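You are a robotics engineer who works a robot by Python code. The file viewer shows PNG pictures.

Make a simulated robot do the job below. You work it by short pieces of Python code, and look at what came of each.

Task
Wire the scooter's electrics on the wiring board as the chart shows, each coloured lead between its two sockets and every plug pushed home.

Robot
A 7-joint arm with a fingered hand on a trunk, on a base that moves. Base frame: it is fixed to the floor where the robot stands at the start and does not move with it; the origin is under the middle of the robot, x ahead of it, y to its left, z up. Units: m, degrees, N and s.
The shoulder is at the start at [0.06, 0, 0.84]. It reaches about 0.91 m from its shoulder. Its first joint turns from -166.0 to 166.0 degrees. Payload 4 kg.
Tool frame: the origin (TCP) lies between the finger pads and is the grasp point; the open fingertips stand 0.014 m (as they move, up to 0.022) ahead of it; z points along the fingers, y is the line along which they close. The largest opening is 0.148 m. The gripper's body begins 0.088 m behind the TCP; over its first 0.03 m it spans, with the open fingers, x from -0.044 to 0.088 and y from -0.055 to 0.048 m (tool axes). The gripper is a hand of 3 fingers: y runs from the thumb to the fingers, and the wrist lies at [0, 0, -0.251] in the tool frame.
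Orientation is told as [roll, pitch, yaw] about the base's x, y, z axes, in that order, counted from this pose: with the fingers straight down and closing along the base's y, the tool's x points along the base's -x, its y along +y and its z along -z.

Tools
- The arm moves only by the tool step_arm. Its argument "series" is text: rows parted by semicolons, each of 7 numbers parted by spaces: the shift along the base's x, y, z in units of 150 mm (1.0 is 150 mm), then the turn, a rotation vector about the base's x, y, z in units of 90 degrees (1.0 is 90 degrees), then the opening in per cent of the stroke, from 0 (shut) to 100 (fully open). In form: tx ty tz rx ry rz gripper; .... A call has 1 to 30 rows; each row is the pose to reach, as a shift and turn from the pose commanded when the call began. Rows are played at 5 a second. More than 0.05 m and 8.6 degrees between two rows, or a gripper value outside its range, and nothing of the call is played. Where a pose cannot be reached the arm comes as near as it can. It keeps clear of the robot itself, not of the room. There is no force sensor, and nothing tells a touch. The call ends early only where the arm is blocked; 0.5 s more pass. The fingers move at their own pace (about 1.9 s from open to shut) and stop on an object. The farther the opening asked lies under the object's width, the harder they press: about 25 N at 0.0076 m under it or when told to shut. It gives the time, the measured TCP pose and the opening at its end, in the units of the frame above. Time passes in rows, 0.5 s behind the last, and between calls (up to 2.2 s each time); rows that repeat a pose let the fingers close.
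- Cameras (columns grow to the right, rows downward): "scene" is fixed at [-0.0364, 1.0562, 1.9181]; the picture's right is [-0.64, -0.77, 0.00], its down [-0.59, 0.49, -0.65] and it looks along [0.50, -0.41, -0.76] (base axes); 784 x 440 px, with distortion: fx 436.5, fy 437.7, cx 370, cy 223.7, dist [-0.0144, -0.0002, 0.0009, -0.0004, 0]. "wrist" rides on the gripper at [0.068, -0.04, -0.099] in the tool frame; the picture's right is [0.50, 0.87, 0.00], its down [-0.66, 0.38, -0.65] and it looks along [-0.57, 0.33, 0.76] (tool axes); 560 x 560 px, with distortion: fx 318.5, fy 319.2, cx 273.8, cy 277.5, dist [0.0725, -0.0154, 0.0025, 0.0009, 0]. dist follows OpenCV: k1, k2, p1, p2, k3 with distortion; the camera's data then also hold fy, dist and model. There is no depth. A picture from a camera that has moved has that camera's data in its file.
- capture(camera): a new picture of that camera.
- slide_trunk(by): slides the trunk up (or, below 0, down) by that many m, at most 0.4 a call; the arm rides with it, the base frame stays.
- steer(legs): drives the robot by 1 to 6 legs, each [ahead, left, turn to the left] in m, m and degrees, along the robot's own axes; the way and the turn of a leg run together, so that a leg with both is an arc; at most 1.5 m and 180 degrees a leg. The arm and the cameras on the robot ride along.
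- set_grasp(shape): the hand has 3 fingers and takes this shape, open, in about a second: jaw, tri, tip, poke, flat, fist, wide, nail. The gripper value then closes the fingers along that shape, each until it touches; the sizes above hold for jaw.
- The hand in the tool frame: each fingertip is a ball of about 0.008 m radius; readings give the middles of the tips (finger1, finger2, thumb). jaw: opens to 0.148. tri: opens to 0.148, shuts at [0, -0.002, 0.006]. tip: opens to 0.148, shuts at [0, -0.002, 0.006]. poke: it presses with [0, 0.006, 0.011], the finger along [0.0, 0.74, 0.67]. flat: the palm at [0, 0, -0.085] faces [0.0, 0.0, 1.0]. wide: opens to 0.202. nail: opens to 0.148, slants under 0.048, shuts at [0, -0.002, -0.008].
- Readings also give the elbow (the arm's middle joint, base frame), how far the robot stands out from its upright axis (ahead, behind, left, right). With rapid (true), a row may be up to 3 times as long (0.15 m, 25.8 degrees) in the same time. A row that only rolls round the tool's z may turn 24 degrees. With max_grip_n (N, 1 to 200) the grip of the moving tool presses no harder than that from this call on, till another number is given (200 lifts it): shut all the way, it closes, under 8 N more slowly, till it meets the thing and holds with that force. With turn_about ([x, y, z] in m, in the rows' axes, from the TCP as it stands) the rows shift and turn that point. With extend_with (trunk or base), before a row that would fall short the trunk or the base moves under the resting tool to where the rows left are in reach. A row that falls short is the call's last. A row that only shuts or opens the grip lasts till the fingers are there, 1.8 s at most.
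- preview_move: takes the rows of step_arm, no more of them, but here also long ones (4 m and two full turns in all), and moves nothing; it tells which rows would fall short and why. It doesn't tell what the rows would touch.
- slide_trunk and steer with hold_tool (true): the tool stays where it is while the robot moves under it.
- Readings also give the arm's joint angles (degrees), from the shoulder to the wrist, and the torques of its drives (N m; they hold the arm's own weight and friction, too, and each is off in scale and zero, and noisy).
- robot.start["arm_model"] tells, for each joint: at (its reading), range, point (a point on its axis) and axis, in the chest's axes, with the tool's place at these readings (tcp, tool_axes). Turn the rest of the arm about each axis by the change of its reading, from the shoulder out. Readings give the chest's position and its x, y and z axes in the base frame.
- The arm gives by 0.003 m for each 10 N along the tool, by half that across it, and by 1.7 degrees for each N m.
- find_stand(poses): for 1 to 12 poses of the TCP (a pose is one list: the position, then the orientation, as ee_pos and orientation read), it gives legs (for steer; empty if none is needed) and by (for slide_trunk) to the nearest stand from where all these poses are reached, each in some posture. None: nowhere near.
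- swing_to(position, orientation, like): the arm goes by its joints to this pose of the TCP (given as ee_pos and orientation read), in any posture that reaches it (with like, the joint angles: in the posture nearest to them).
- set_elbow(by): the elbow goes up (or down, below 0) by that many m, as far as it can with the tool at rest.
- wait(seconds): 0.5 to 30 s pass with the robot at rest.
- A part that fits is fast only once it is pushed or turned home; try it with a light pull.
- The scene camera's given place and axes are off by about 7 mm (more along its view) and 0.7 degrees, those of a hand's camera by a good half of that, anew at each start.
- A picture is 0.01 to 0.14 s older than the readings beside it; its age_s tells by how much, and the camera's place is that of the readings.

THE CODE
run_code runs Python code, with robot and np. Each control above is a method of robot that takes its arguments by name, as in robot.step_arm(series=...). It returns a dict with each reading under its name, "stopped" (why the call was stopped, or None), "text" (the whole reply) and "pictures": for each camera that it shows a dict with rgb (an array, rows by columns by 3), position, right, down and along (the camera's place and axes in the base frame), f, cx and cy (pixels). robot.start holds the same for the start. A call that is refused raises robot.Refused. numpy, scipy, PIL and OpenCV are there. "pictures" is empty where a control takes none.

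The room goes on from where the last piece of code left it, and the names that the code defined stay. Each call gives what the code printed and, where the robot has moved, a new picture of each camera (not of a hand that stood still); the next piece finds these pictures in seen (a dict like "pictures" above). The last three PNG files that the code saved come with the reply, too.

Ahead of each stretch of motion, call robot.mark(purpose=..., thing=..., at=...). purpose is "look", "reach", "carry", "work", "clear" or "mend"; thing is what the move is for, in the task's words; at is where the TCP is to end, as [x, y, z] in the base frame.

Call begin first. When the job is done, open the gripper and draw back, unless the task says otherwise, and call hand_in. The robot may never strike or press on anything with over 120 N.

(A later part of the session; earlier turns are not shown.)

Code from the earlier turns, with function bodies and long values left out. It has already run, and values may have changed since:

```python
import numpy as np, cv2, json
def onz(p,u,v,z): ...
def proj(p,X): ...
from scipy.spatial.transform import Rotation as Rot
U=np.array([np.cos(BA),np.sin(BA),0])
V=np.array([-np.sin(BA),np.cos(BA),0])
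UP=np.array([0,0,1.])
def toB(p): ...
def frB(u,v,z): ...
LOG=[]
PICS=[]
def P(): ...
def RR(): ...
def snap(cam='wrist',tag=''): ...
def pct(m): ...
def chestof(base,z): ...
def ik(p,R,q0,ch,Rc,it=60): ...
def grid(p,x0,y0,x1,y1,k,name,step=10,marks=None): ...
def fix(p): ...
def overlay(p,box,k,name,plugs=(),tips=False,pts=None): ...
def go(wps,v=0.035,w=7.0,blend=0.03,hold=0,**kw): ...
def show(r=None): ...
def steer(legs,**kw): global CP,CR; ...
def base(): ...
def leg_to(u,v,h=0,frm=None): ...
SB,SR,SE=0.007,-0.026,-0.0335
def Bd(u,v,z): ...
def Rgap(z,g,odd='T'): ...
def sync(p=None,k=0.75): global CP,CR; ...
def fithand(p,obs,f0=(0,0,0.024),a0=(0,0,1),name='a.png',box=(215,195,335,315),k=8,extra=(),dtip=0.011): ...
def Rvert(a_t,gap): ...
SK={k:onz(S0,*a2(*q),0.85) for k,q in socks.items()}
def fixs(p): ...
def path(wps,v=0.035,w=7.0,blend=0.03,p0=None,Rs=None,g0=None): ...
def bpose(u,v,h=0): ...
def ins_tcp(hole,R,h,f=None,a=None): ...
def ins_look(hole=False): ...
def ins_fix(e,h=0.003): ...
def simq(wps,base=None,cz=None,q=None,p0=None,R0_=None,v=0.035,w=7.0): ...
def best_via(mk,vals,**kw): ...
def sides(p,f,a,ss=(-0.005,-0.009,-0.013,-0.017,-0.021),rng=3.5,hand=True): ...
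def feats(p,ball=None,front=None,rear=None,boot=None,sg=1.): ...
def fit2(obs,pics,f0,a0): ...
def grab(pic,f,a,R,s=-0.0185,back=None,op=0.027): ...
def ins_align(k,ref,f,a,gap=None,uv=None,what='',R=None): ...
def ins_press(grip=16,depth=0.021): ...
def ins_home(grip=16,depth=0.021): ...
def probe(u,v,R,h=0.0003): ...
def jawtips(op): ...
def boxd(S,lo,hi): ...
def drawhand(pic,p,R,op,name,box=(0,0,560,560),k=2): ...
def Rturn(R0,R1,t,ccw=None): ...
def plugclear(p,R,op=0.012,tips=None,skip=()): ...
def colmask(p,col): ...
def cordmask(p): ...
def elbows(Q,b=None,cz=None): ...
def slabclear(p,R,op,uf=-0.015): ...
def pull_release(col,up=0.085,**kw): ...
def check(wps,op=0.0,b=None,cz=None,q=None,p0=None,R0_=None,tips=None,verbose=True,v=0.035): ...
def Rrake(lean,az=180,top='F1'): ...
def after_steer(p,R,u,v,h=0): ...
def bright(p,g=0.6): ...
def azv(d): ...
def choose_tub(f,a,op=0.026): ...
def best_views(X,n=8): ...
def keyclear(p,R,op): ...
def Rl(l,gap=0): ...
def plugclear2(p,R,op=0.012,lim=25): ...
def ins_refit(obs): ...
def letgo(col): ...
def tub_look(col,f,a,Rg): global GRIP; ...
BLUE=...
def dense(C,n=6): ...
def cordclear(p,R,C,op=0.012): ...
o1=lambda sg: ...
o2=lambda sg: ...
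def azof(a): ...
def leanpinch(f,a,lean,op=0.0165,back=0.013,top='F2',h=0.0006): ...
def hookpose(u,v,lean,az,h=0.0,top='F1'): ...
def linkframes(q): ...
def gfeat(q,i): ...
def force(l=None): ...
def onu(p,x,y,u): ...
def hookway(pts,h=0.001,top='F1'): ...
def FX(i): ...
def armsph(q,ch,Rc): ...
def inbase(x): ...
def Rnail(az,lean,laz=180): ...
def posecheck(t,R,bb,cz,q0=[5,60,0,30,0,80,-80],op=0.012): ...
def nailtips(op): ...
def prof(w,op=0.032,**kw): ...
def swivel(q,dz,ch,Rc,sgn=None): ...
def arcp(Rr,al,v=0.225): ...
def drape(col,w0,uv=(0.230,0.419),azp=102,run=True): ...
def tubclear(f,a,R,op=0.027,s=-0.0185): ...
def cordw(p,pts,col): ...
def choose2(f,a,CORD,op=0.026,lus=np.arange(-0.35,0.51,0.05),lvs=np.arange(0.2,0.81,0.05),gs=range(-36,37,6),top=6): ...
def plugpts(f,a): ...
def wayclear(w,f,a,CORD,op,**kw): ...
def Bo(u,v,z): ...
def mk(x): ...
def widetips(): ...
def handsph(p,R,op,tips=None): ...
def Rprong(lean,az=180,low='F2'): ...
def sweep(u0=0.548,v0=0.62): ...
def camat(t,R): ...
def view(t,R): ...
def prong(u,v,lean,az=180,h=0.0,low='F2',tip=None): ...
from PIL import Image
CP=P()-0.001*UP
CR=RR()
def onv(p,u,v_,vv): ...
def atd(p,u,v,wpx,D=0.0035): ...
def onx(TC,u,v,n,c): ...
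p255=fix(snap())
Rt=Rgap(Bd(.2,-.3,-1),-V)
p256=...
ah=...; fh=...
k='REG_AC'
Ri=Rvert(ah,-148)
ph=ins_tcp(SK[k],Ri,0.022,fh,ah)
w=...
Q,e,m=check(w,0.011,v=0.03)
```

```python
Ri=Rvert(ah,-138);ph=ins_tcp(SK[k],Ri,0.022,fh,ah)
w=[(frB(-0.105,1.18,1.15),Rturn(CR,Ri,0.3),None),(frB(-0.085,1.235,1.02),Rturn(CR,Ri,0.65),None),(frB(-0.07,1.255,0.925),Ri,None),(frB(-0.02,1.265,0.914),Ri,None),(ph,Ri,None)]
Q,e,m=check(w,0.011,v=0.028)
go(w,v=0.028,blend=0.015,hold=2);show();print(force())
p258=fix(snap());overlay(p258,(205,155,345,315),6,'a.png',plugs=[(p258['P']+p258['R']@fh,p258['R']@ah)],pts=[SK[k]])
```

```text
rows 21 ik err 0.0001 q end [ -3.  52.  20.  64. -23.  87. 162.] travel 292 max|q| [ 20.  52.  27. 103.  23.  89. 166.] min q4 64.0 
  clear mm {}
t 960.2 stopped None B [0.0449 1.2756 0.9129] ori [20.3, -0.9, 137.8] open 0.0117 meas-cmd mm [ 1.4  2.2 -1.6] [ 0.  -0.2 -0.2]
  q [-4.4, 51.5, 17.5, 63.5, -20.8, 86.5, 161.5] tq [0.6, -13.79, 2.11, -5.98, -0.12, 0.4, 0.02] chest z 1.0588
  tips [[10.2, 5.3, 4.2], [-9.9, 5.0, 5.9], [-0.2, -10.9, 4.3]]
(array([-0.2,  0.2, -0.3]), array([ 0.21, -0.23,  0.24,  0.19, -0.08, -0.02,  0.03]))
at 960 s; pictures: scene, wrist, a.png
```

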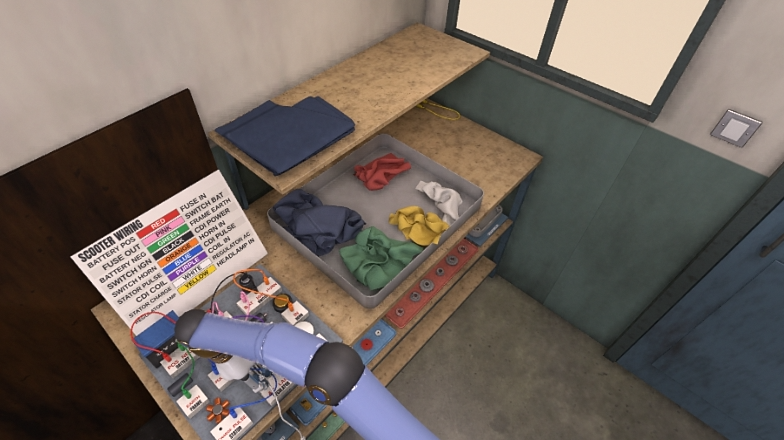

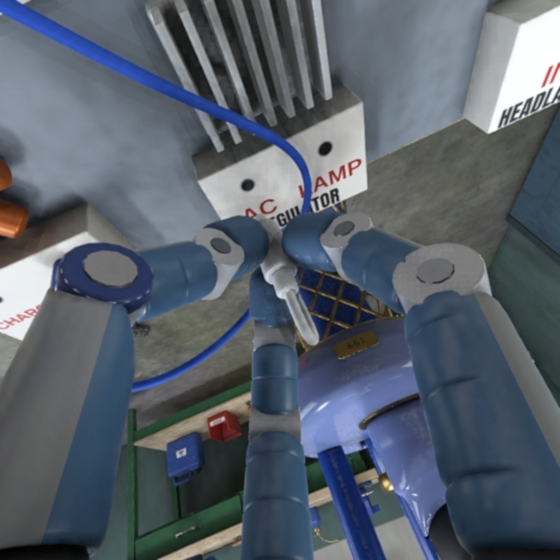

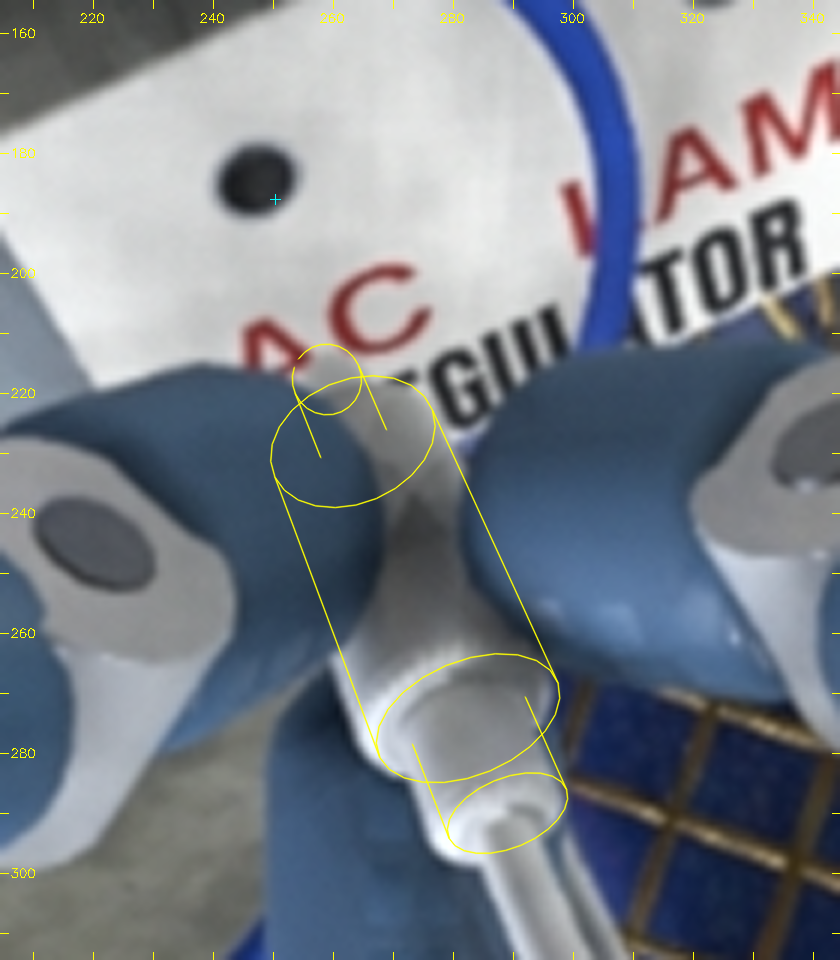

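```python
def enh(p,lo,hi):
    q=dict(p);q['rgb']=np.clip((p['rgb'].astype(float)-lo)/(hi-lo)*255,0,255).astype(np.uint8);return q
a1=grid(enh(p258,90,240),240,200,290,250,14,None,step=5);a2=grid(enh(p258,60,255),255,255,305,305,14,None,step=5)
Image.fromarray(np.hstack([a1,a2])).save('a8.png')
```

```text
at 960 s; pictures: a8.png
```

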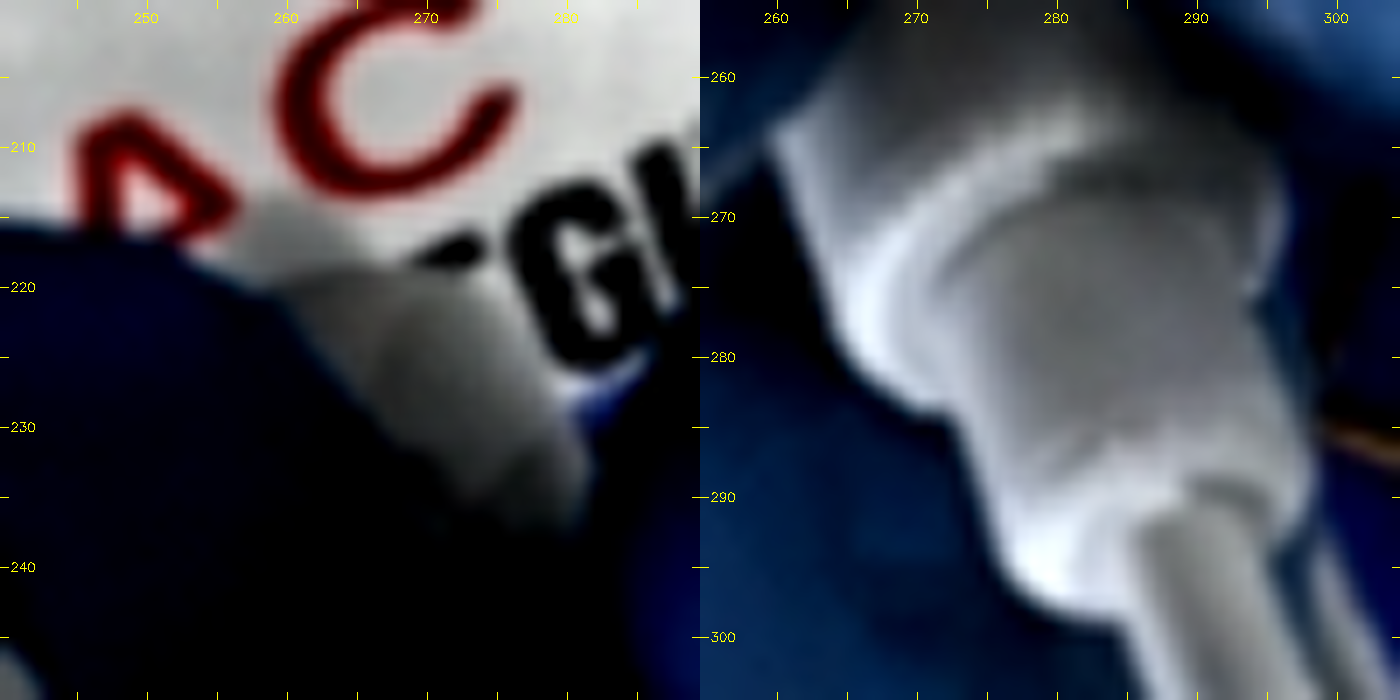

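```python
fh,ah=fithand(p258,[(SB,260.3,218.8,1),(0.,265.3,229.5,2),(SR,280.3,273.2,1),(SE,287.3,291.3,1),('w',SR,32,1.5)],fh,ah,dtip=0.0115,name='c.png')
ins_align('REG_AC',p258,fh,ah,gap=-138,what='white plug into REGULATOR AC socket',uv=(247.2,184.6))
```

```text
res [ 0.3 -0.2 -0.4 -0.2  0.9  1.3 -0.3 -1.2  0.4  0.8 -0.2 -0.6 -0.5] sd mm [0.4 0.4 0.6] deg [1.1 0.7]
f [-0.1 -5.4 22. ] a [ 0.011 -0.301  0.954] theta 17.5 tips along [-20.1 -18.6 -15.3] dist [11.6 10.9 10.6]
hole [0.0433 1.2733 0.8598] was [0.0409 1.2725 0.8598]
  hole seen [-0.8  0.2  0. ] corr 0.97
tip-hole mm [ 0.3 -0.   5.5] axis [-0.008 -0.    -1.   ]
t 961.3 stopped None B [0.0441 1.2743 0.8977] ori [17.8, -0.9, 138.0] open 0.0117 meas-cmd mm [ 0.5  2.1 -0.7] [-0.   0.2 -0.3]
  q [-2.1, 50.9, 19.6, 67.5, -21.7, 81.5, 162.5] tq [0.57, -13.91, 2.19, -5.79, 0.02, 0.31, 0.01] chest z 1.0592
  tips [[10.2, 5.3, 4.2], [-9.9, 5.0, 5.9], [-0.2, -10.9, 4.3]]
at 961 s; pictures: scene, wrist, c.png, a.png
```

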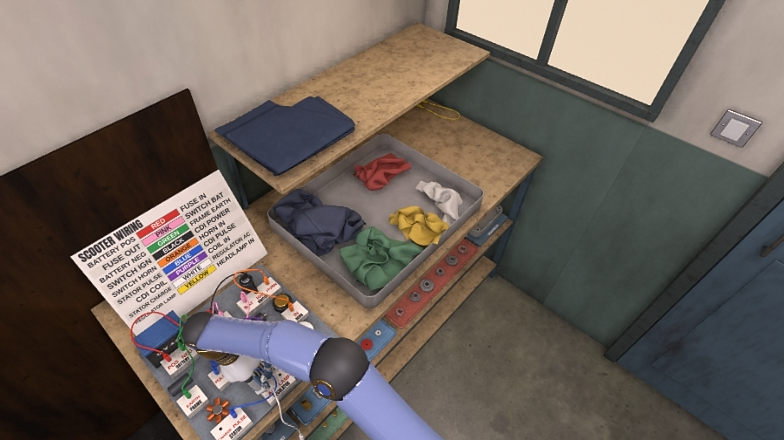

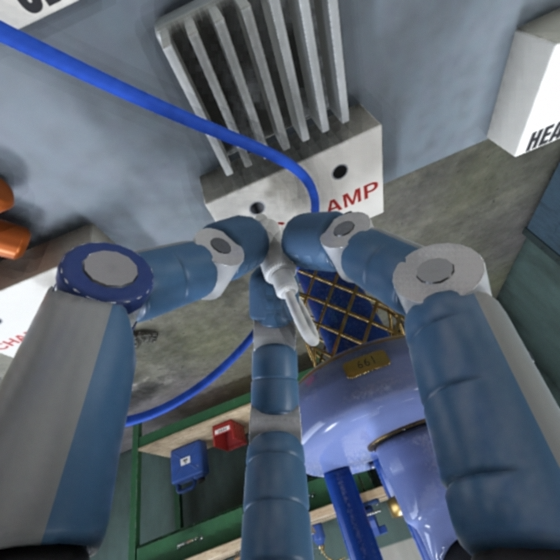

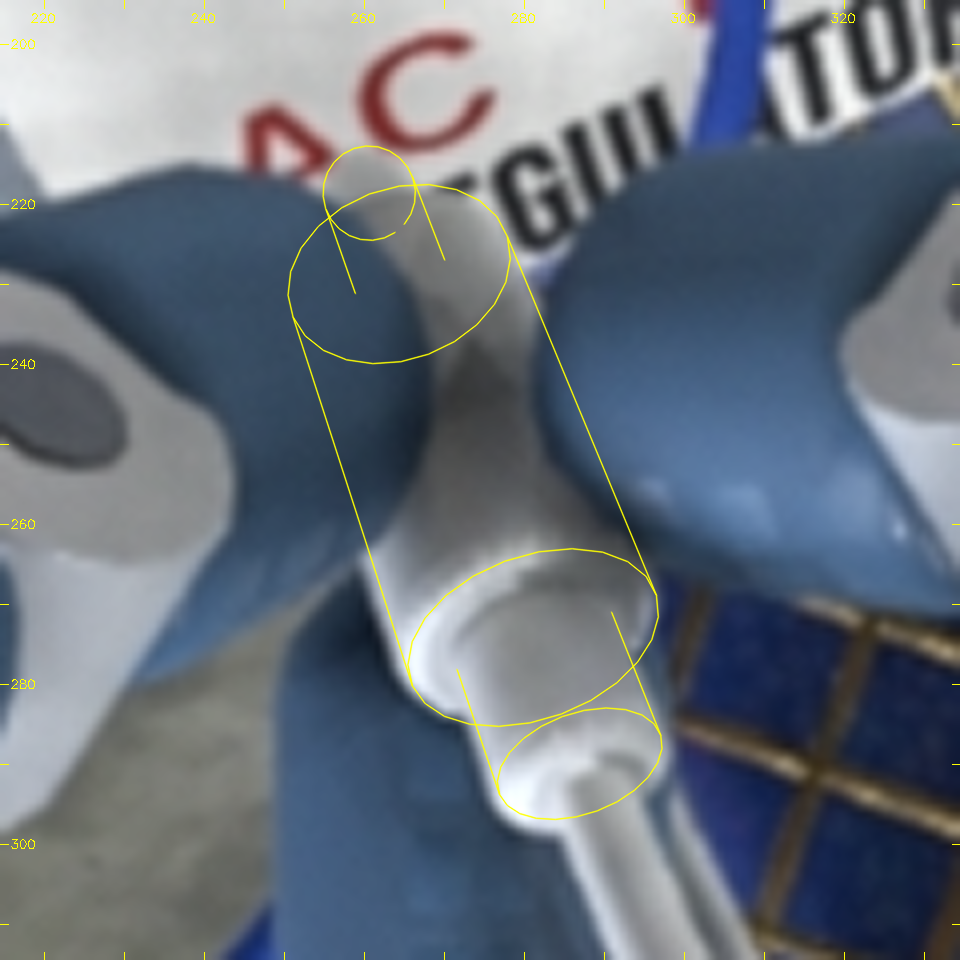

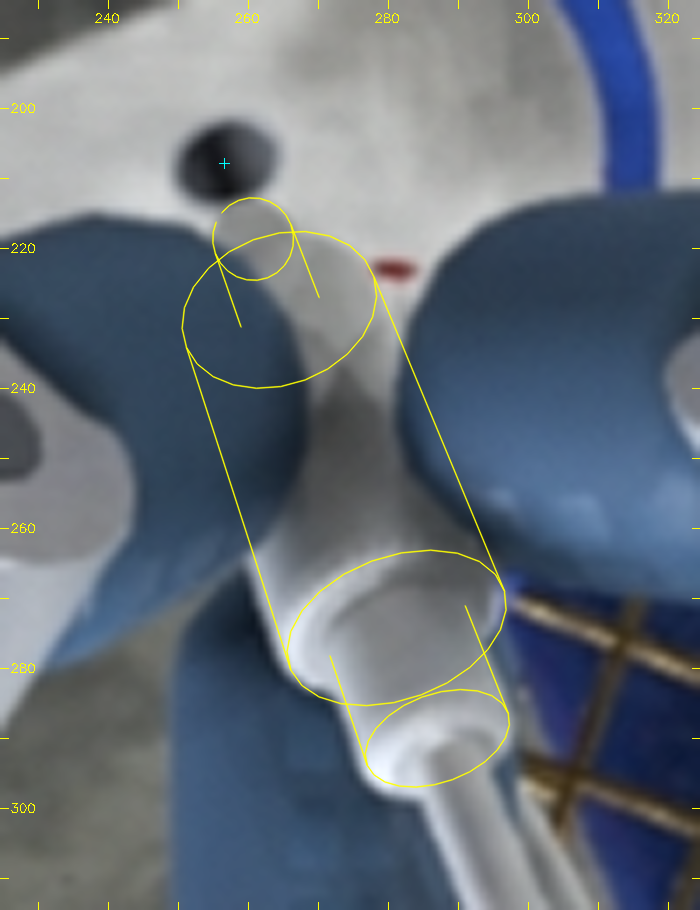

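```python
print(ins_press())
```

```text
reg [ 0.8 -0.7 -0.2] score 0.84 TCP [0.0454 1.2744 0.8887]
tip-hole mm [ 0.5  0.4 -3.2] axis [-0.008  0.002 -1.   ]
half in, F 0.8 shift [-0.2 -0.   0. ]
t 964.8 stopped None B [0.0435 1.2748 0.8774] ori [17.7, -0.9, 138.0] open 0.0122 meas-cmd mm [-0.3  1.8  5.5] [ 0.1  0.2 -0.3]
  q [-2.6, 52.5, 18.8, 68.1, -21.8, 79.2, 162.8] tq [0.6, -7.73, 0.88, -2.51, 0.04, -2.45, -0.01] chest z 1.0604
  tips [[10.4, 5.0, 5.7], [-9.6, 6.2, 5.7], [-0.2, -9.9, 5.1]]
  reg [ 0.4 -0.1 -0. ] score 0.93 TCP [0.0444 1.2745 0.8779]
tip-hole mm [ -0.5   0.5 -14.1] axis [-0.007  0.001 -1.   ]
pressed, F 13.0
True
at 965 s; pictures: scene, wrist, b.png, a.png
```

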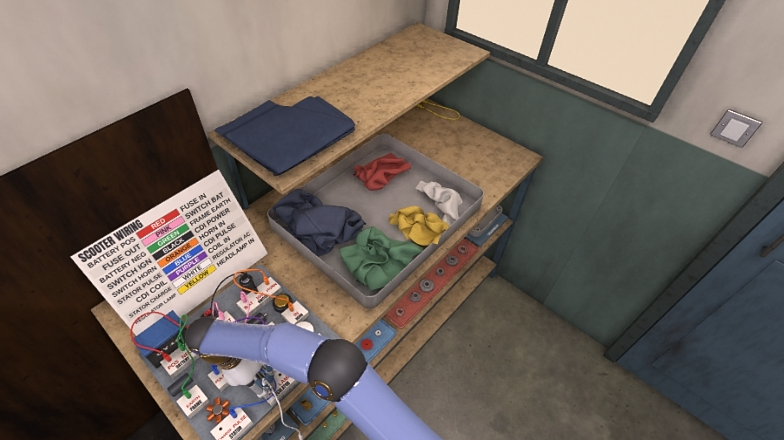

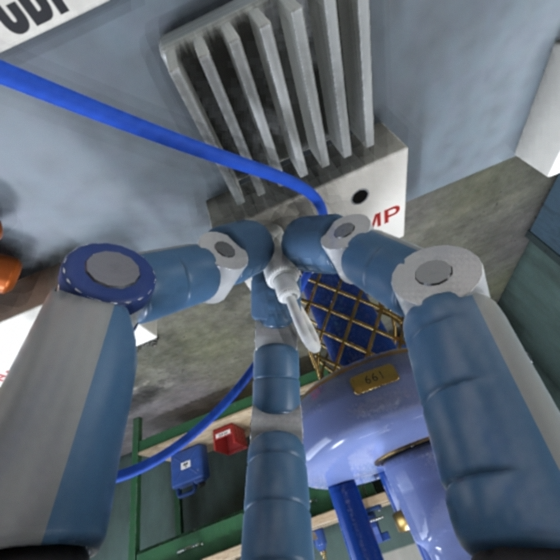

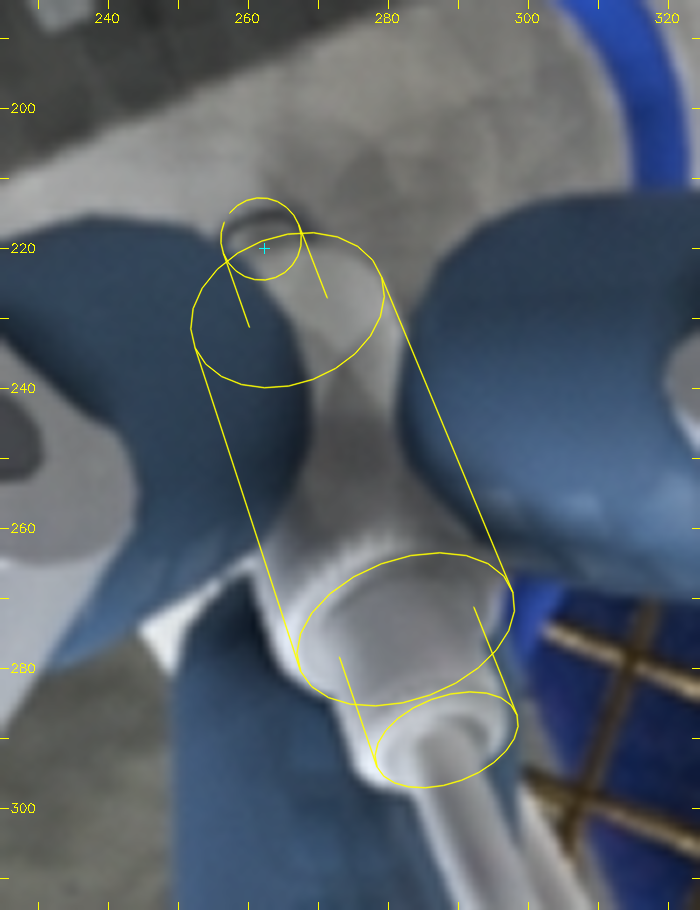

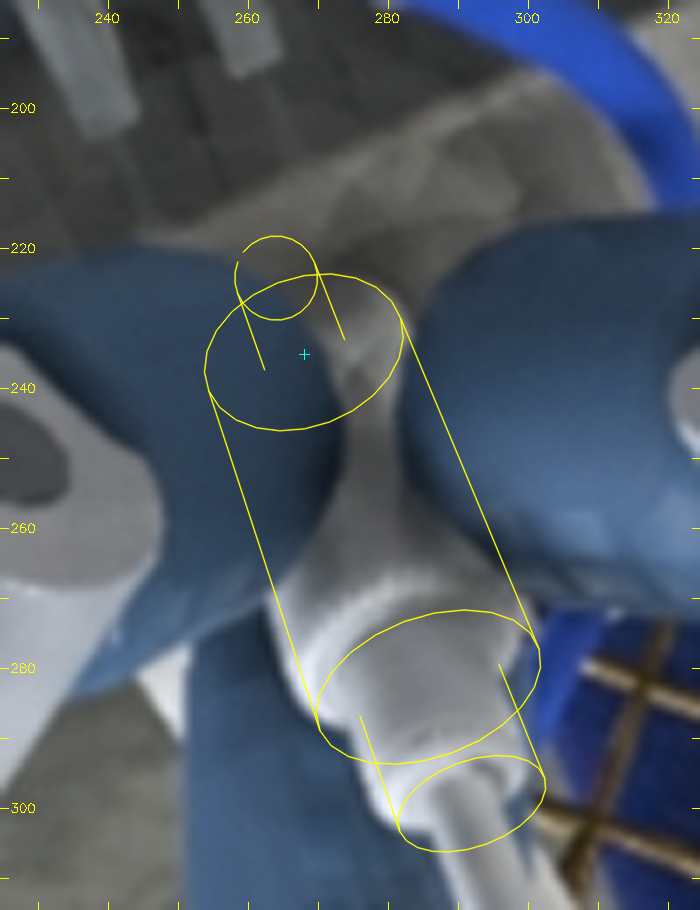

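```python
p259=pull_release('white',op=0.028,up=0.075)
s259=fixs(snap('scene'));grid(bright(s259,0.8),200,330,340,440,8,'b.png')
```

```text
t 965.7 stopped None B [0.0434 1.2737 0.8803] ori [17.9, -0.9, 138.0] open 0.0117 meas-cmd mm [ 0.4  1.4 -2.1] [-0.1  0.3 -0.3]
  q [-2.5, 52.0, 18.7, 68.4, -21.5, 79.4, 162.6] tq [0.65, -15.35, 2.1, -7.83, -0.21, 0.09, 0.04] chest z 1.0586
  tips [[9.9, 5.0, 4.9], [-10.2, 5.1, 5.4], [0.5, -10.6, 4.2]]
  reg [-0.   0.7 -0.1] score 0.9 TCP [0.0444 1.2741 0.8802]
tip-hole mm [ -0.6   0.1 -11.7] axis [-0.009  0.001 -1.   ]
pull, F -3.7
rise mm 2.3
t 968.0 stopped None B [0.0625 1.2882 0.9512] ori [17.9, -1.6, 137.7] open 0.0277 meas-cmd mm [ 1.9  1.5 -1.5] [ 0.4  0.8 -0.6]
  q [-5.2, 52.4, 18.2, 54.3, -19.6, 92.6, 159.9] tq [-0.83, -15.29, 3.04, -8.17, 0.01, 0.28, -0.06] chest z 1.0589
  tips [[19.0, 10.5, 6.0], [-18.9, 10.3, 6.5], [0.1, -21.4, 6.0]]
at 968 s; pictures: scene, wrist, c.png, a.png, b.png
```

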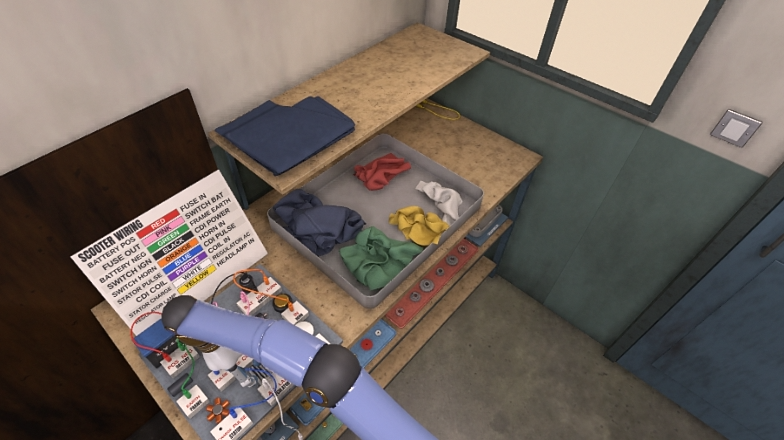

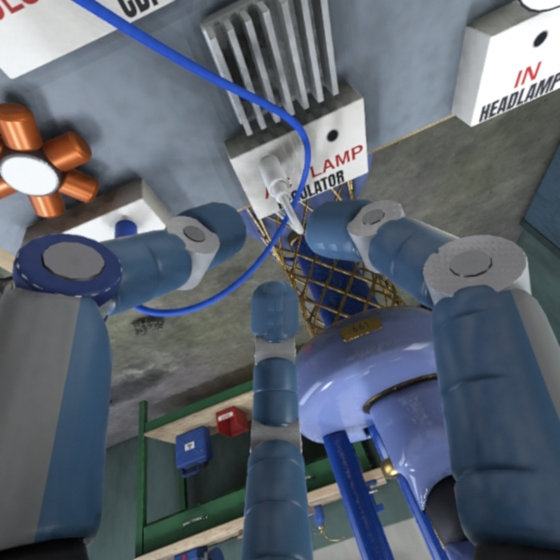

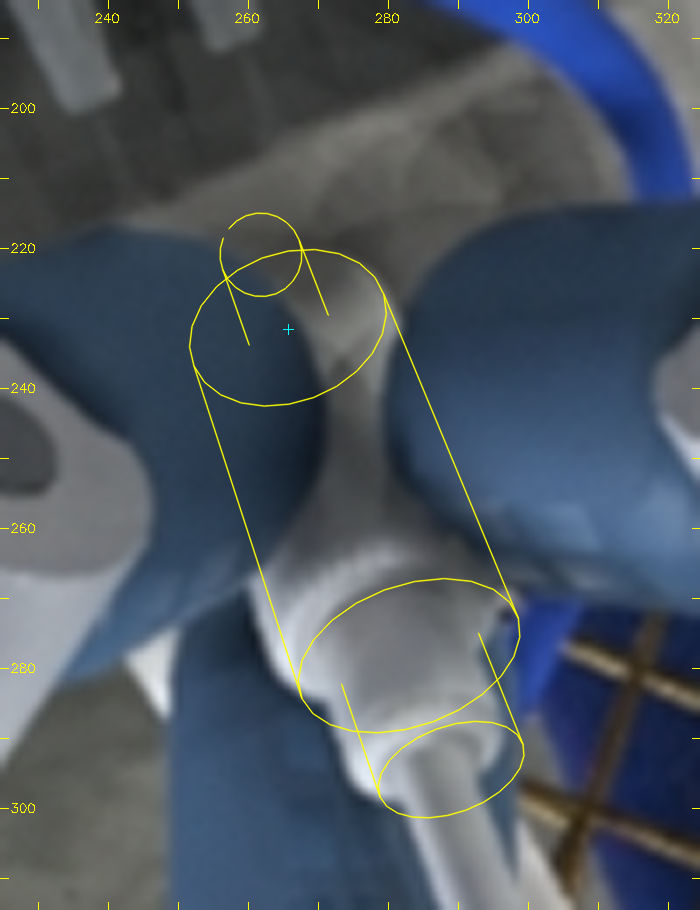

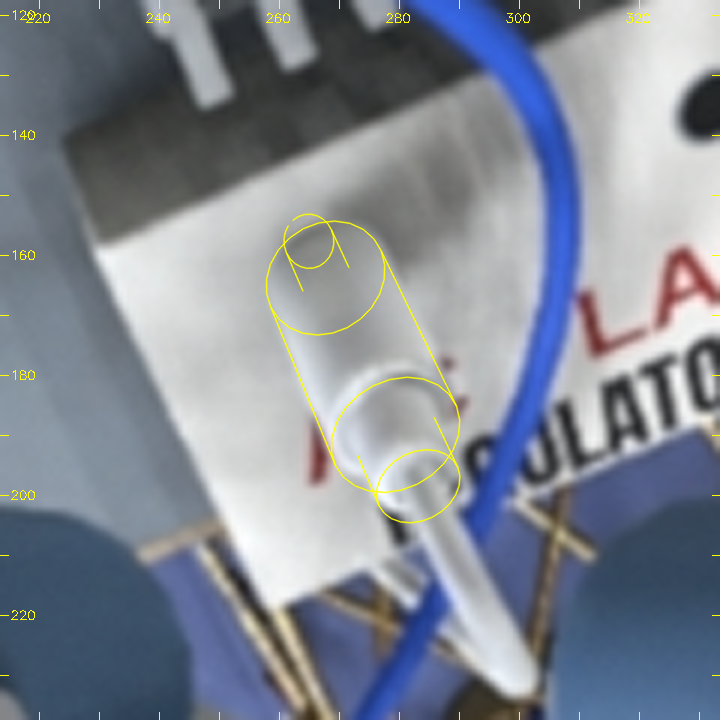

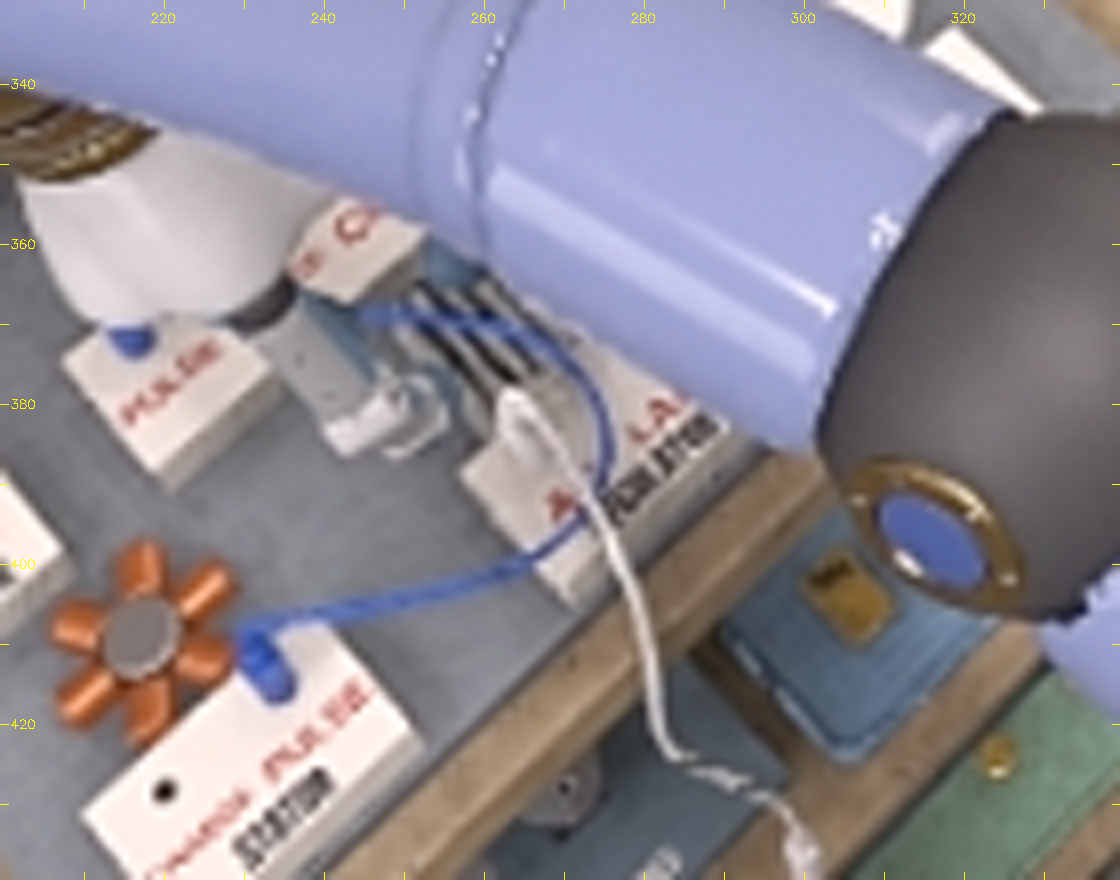

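```python
print(force());
for l in LOG[-12:]:
    if 'joint torques' in l: print(l['time_s'],force(l))
s260=fixs(snap('scene'));p260=fix(snap())
grid(bright(s260,0.8),140,260,320,400,7,'b.png',marks=proj(s260,[p260['position']]));print(toB(p260['position']))
```

```text
(array([-1.8, -1.6, -3.6]), array([-1.22, -1.47,  1.21, -1.76,  0.03, -0.09, -0.05]))
961.3 (array([ 0.1, -0.1, -0.4]), array([ 0.18, -0.5 ,  0.01,  0.28,  0.04, -0.05,  0.02]))
963.1 (array([-0.9, -0.2,  0.6]), array([-0.25,  0.3 , -0.12, -0.38, -0.03, -0.22,  0.01]))
964.8 (array([-5. , -0.9, 16.2]), array([ 0.21,  5.8 , -1.26,  3.47,  0.06, -2.81, -0.  ]))
965.7 (array([-2.2, -0.3, -3.1]), array([ 0.26, -1.87, -0.02, -1.84, -0.19, -0.27,  0.05]))
966.5 (array([-0.4, -0.1, -0.5]), array([ 0.01, -0.44,  0.06, -0.07, -0.03, -0.11,  0.03]))
968.0 (array([-1.8, -1.6, -3.6]), array([-1.22, -1.47,  1.21, -1.76,  0.03, -0.09, -0.05]))
[0.155  1.2806 1.0257]
at 968 s; pictures: b.png
```

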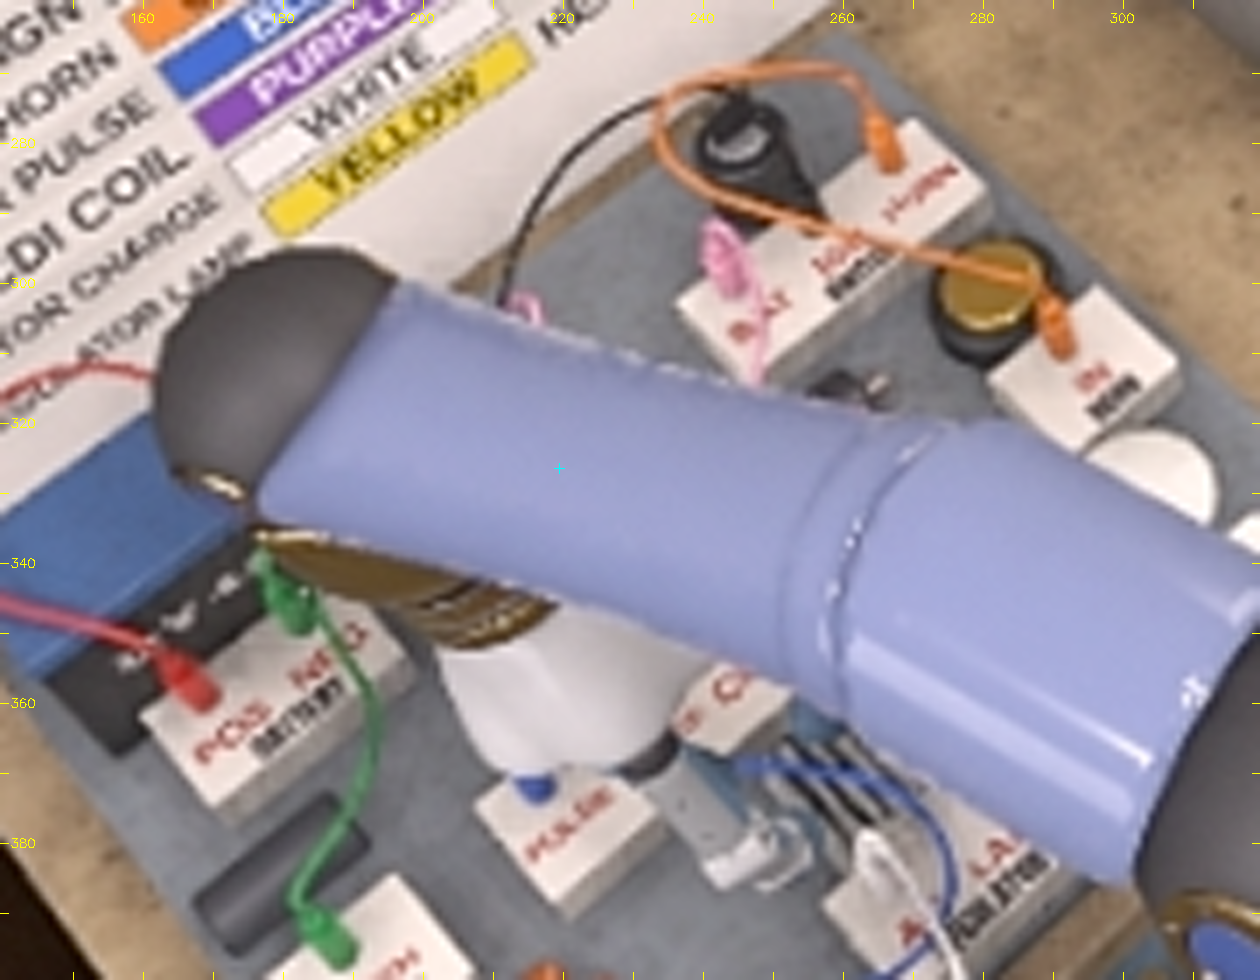

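```python
R0=CR.copy();cam=np.array([0.068,-0.04,-0.099]);d=R0@cam;d[2]=0;d/=np.linalg.norm(d);print(np.degrees(np.arctan2(d@V,d@U)))
def Rdip(x): return Rot.from_rotvec(np.cross(UP,d)*np.radians(x)).as_matrix()@R0
w=[(frB(0.042,1.287,0.94),Rdip(10),None),(frB(0.0,1.283,0.943),Rdip(20),None),(frB(-0.05,1.28,0.947),Rdip(26),None),(frB(-0.10,1.28,0.95),Rdip(28),None)]
Q,e,m=check(w,0.028,v=0.02);print(Q[::2].round(0))
for p,R,_ in w: print(toB(p+R@cam).round(3),handsph(p,R,0.028)[:,2].min().round(3),plugclear2(p,R,0.028,40))
```

```text
-3.4518425282561123
rows 11 ik err 0.0001 q end [ -0.  44.  22.  81. -10. 100. 159.] travel 96 max|q| [  5.  57.  22.  81.  20. 106. 160.] min q4 51.0 
  clear mm {}
[[ -5.  52.  18.  54. -20.  93. 160.]
 [ -5.  55.  19.  52. -19.  98. 158.]
 [ -5.  57.  19.  52. -16. 105. 157.]
 [ -3.  54.  20.  60. -14. 106. 157.]
 [ -1.  50.  21.  70. -12. 104. 158.]
 [ -0.  45.  22.  79. -10. 101. 159.]]
[0.151 1.28  1.003] 0.925 {'REG_AC': (31, 19)}
[0.119 1.276 0.986] 0.927 {'REG_AC': (41, 33)}
[0.073 1.273 0.978] 0.93 {}
[0.024 1.273 0.976] 0.933 {}
at 968 s; pictures: none, as the robot has not moved
```

```python
robot.mark(purpose='mend',thing='free the hand camera from the purple lead slack',at=list(map(float,w[-1][0])))
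go(w[:2],v=0.018,blend=0.008);show();print(force())
s261=fixs(snap('scene'));p261=fix(snap())
grid(bright(s261,0.8),160,270,340,410,7,'b.png',marks=proj(s261,[p261['position']]))
```

```text
t 969.7 stopped None B [0.0016 1.2845 0.941 ] ori [32.0, -14.7, 136.1] open 0.0277 meas-cmd mm [ 1.4  1.7 -2. ] [ 55.1  23.2 125.2]
  q [-3.7, 58.1, 21.2, 51.4, -16.6, 108.1, 157.4] tq [-0.04, -13.9, 2.16, -6.23, 0.1, 0.98, -0.04] chest z 1.0589
  tips [[19.0, 10.5, 6.0], [-18.9, 10.3, 6.5], [0.1, -21.4, 6.0]]
(array([ 0.2, -0.1, -0.6]), array([-0.43,  0.06, -0.09, -0.5 ,  0.04,  0.21, -0.03]))
at 970 s; pictures: scene, wrist, b.png
```

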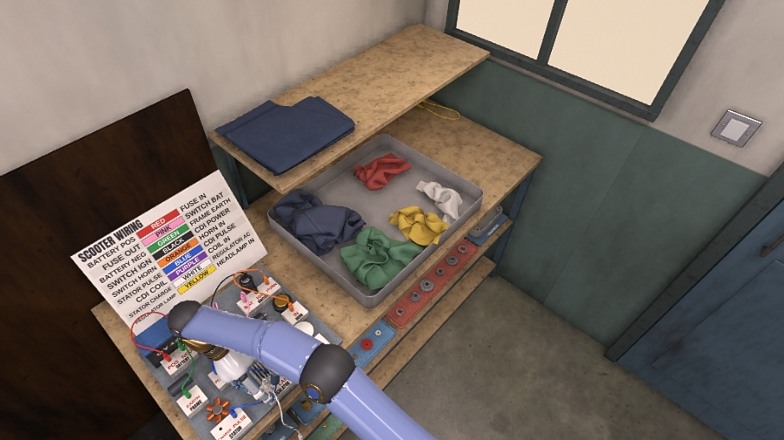

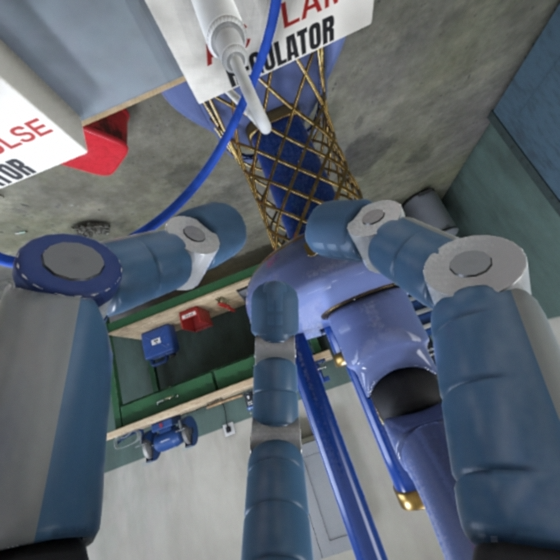

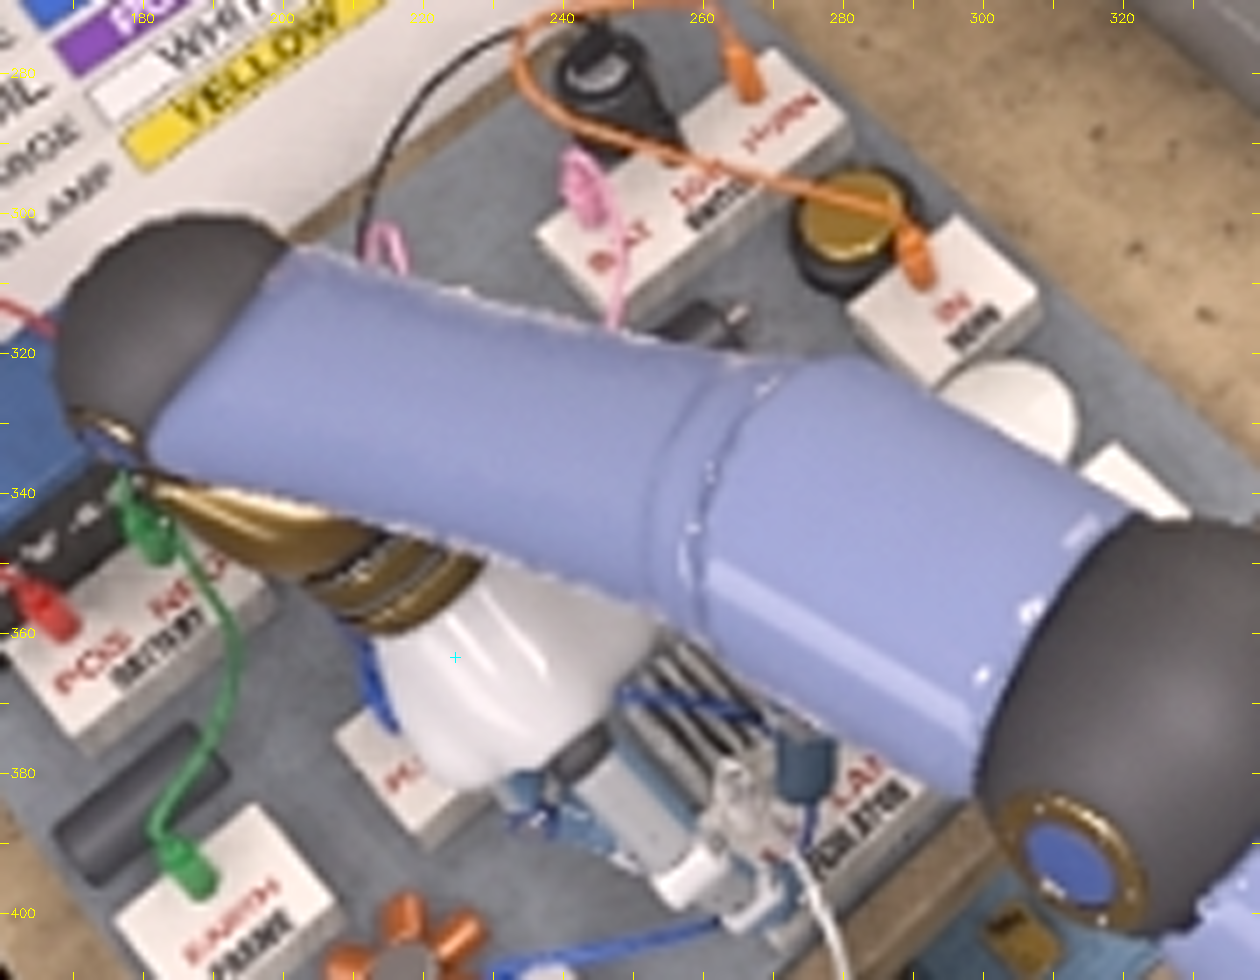

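```python
Rdip0=R0.copy();R0=np.diag([-1.,1.,-1.])
import types,builtins,dis
used={}
def gl(code,acc):
    for ins in dis.get_instructions(code):
        if ins.opname in('LOAD_GLOBAL','LOAD_NAME'): acc.add(ins.argval)
    for c_ in code.co_consts:
        if isinstance(c_,types.CodeType): gl(c_,acc)
for n_,fn in list(globals().items()):
    if isinstance(fn,types.FunctionType) and fn.__globals__ is globals():
        acc=set();gl(fn.__code__,acc)
        for g_ in acc:
            if g_ in globals() and not callable(globals()[g_]) and not isinstance(globals()[g_],types.ModuleType): used.setdefault(g_,[]).append(n_)
print({k_:v_[:4] for k_,v_ in used.items()})
show()
```

```text
{'R0': ['o2R', 'R2o', 'Rdip'], 'AM': ['fk', 'linkframes'], 'BO': ['toB', 'frB', 'ortho'], 'U': ['toB', 'frB', 'ortho', 'Rins'], 'V': ['toB', 'frB', 'ortho', 'Rins'], 'UP': ['frB', 'Rgrasp', 'ortho', 'Rins'], 'ST': ['upd', 'P', 'RR', 'show'], 'LOG': ['upd'], 'CP': ['show', 'path', 'play', 'go'], 'CR': ['show', 'path', 'play', 'go'], 'robot': ['snap', 'play', 'prev', 'steer'], 'PICS': ['snap', 'best_views', 'FX'], 'GRIP': ['path', 'prev', 'ins_press', 'ins_fix'], 'LIM': ['ik'], 'MR': ['bundle', 'avgpose', 'fix', 'toolcam'], 'MT': ['bundle', 'avgpose', 'fix', 'toolcam'], 'DT': ['fix', 'toolcam', 'camat'], 'DR': ['fix', 'toolcam', 'camat'], 'PL': ['plug_lines', 'lying', 'inhand2'], 'p163': ['o2'], 'ZT': ['gpose', 'topview', 'nail_tcp', 'probe'], 'LB': ['inhand2'], 'TL': ['Rfrom'], 'SK': ['holes', 'blockrange', 'ins_look', 'ins_align'], 'TS0': ['sc'], 'RS0': ['sc'], 'XS': ['fixs'], 'ah': ['ins_tcp'], 'fh': ['ins_tcp'], 'ZB': ['reg', 'ins_align', 'findhole', 'reg3'], 'BLK': ['blockrange'], 'I': ['ins_look', 'ins_align', 'ins_press', 'ins_pull'], 'DONE': ['ins_look', 'ins_release', 'plugclear', 'plugclear2'],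 'ph': ['mk'], 'Ri': ['mk'], 'SB': ['feats'], 'SR': ['feats'], 'SE': ['feats'], 'BOX': ['tubclear', 'check', 'posecheck', 'prof'], 'RIMZ': ['tubclear', 'choose2', 'wayclear'], 'KEY': ['keyclear'], 'p162': ['o1'], 'GW': ['force'], 'b': ['inbase'], 'p214': ['camat'], 'PT': ['view'], 'd': ['Rdip']}
t 969.7 stopped None B [0.0016 1.2845 0.941 ] ori [32.0, -14.7, 136.1] open 0.0277 meas-cmd mm [ 1.4  1.7 -2. ] [-0.1 -0.1 -0.3]
  q [-3.7, 58.1, 21.2, 51.4, -16.6, 108.1, 157.4] tq [-0.04, -13.9, 2.16, -6.23, 0.1, 0.98, -0.04] chest z 1.0589
  tips [[19.0, 10.5, 6.0], [-18.9, 10.3, 6.5], [0.1, -21.4, 6.0]]
at 970 s; pictures: none, as the robot has not moved
```

```python
PICS[-1]['R']=RR()
go(w[2:3],v=0.016,blend=0.008);show();print(force())
s262=fixs(snap('scene'));p262=fix(snap())
grid(bright(s262,0.8),160,270,340,410,7,'b.png',marks=proj(s262,[p262['position']]))
```

```text
t 971.3 stopped None B [-0.048   1.2809  0.9462] ori [36.7, -18.4, 134.8] open 0.0277 meas-cmd mm [ 1.9  1.2 -0.8] [-0.4 -0.3 -0.2]
  q [-3.3, 51.6, 18.1, 65.3, -11.2, 105.7, 156.8] tq [0.32, -13.01, 2.16, -6.06, 0.11, 1.08, -0.03] chest z 1.059
  tips [[19.0, 10.5, 6.0], [-18.9, 10.3, 6.5], [0.1, -21.4, 6.0]]
(array([-0.1, -0.1, -0.8]), array([-0.07,  0.09,  0.09, -0.61,  0.02,  0.2 , -0.02]))
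at 971 s; pictures: scene, wrist, b.png
```

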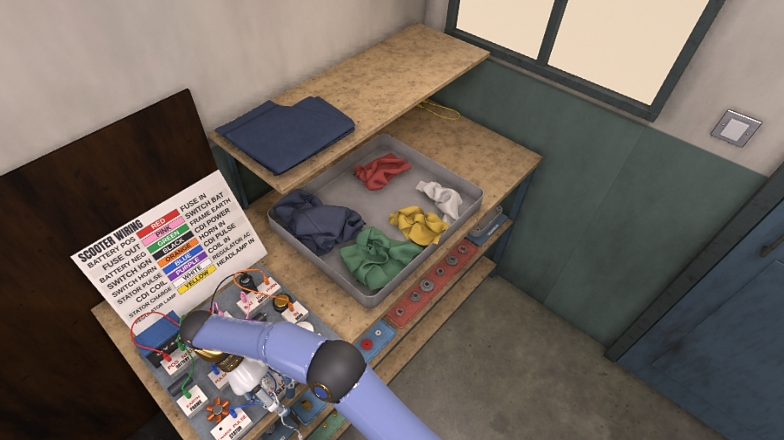

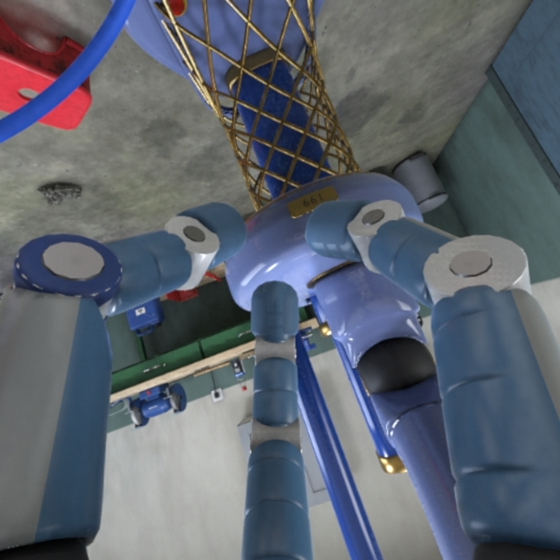

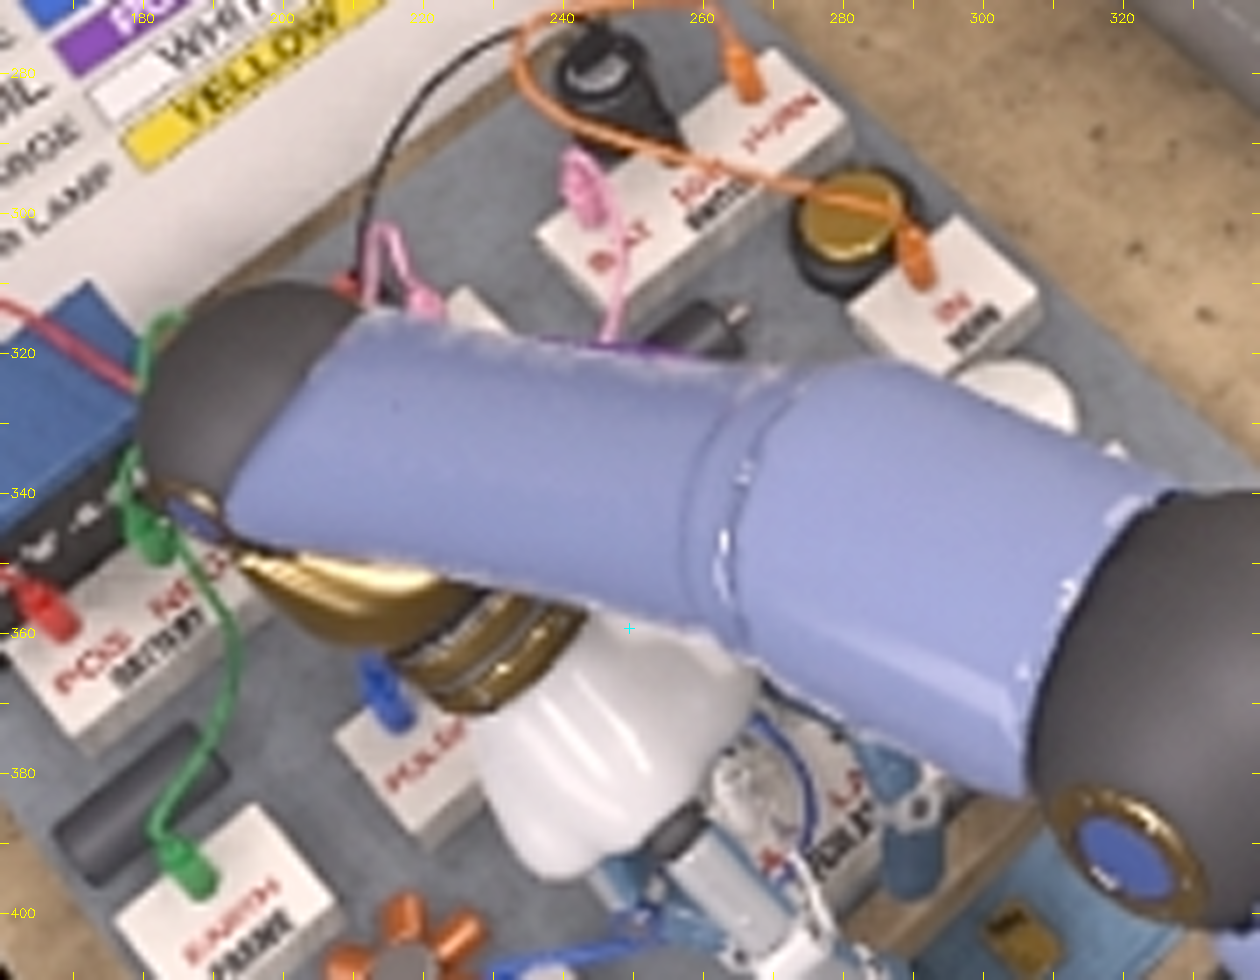

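```python
grid(bright(s262,0.8),260,380,330,440,12,'b.png',step=5)
for z_ in (0.60,0.63,0.66): print(toB(onz(s262,299.5,437,z_)).round(3))
Rg=Rl(26,0);c0=frB(-0.025,1.255,0.625)
WC=np.array([(0.043,1.273,0.893),(0.035,1.27,0.915),(0.01,1.265,0.918),(-0.015,1.26,0.89),(-0.03,1.257,0.82),(-0.03,1.255,0.64)])
w=[(frB(-0.085,1.275,0.955),Rturn(CR,Rl(0,-110),0.7),pct(0.033)),(frB(-0.095,1.275,0.92),Rl(6,-80),None),(frB(-0.095,1.275,0.85),Rl(16,-42),None),(frB(-0.09,1.265,0.77),Rl(24,-12),None),(c0-0.055*U+0.07*UP,Rg,None)]
Q,e,m=check(w,0.033);print(Q[::3].round(0))
print([cordclear(p,R,WC,0.033)[0] for p,R,g in path(w)])
```

```text
[-0.031  1.271  0.6  ]
[-0.04   1.274  0.63 ]
[-0.048  1.276  0.66 ]
rows 25 ik err 0.0001 q end [   5.   53.   19.  136. -153.   37.  157.] travel 567 max|q| [ 10.  53.  32. 139. 153. 106. 158.] min q4 65.0 
  clear mm {'bench': (48, 19, 0)}
[[  -3.   52.   18.   65.  -11.  106.  157.]
 [   1.   39.   21.   83.  -12.   89.  151.]
 [   7.   24.   26.  104.  -11.   68.  140.]
 [   9.   21.   29.  112.  -16.   57.  126.]
 [  10.   19.   32.  120.  -23.   47.  114.]
 [   6.   22.   30.  126.  -38.   39.  110.]
 [  -1.   25.   24.  132.  -60.   29.  114.]
 [  -7.   32.   14.  138. -114.   22.  147.]
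 [   4.   51.   19.  137. -150.   36.  158.]]
[44, 50, 58, 62, 67, 69, 66, 62, 58, 55, 52, 47, 42, 37, 35, 35, 38, 39, 37, 39, 39, 37, 34, 32, 31]
at 971 s; pictures: b.png
```

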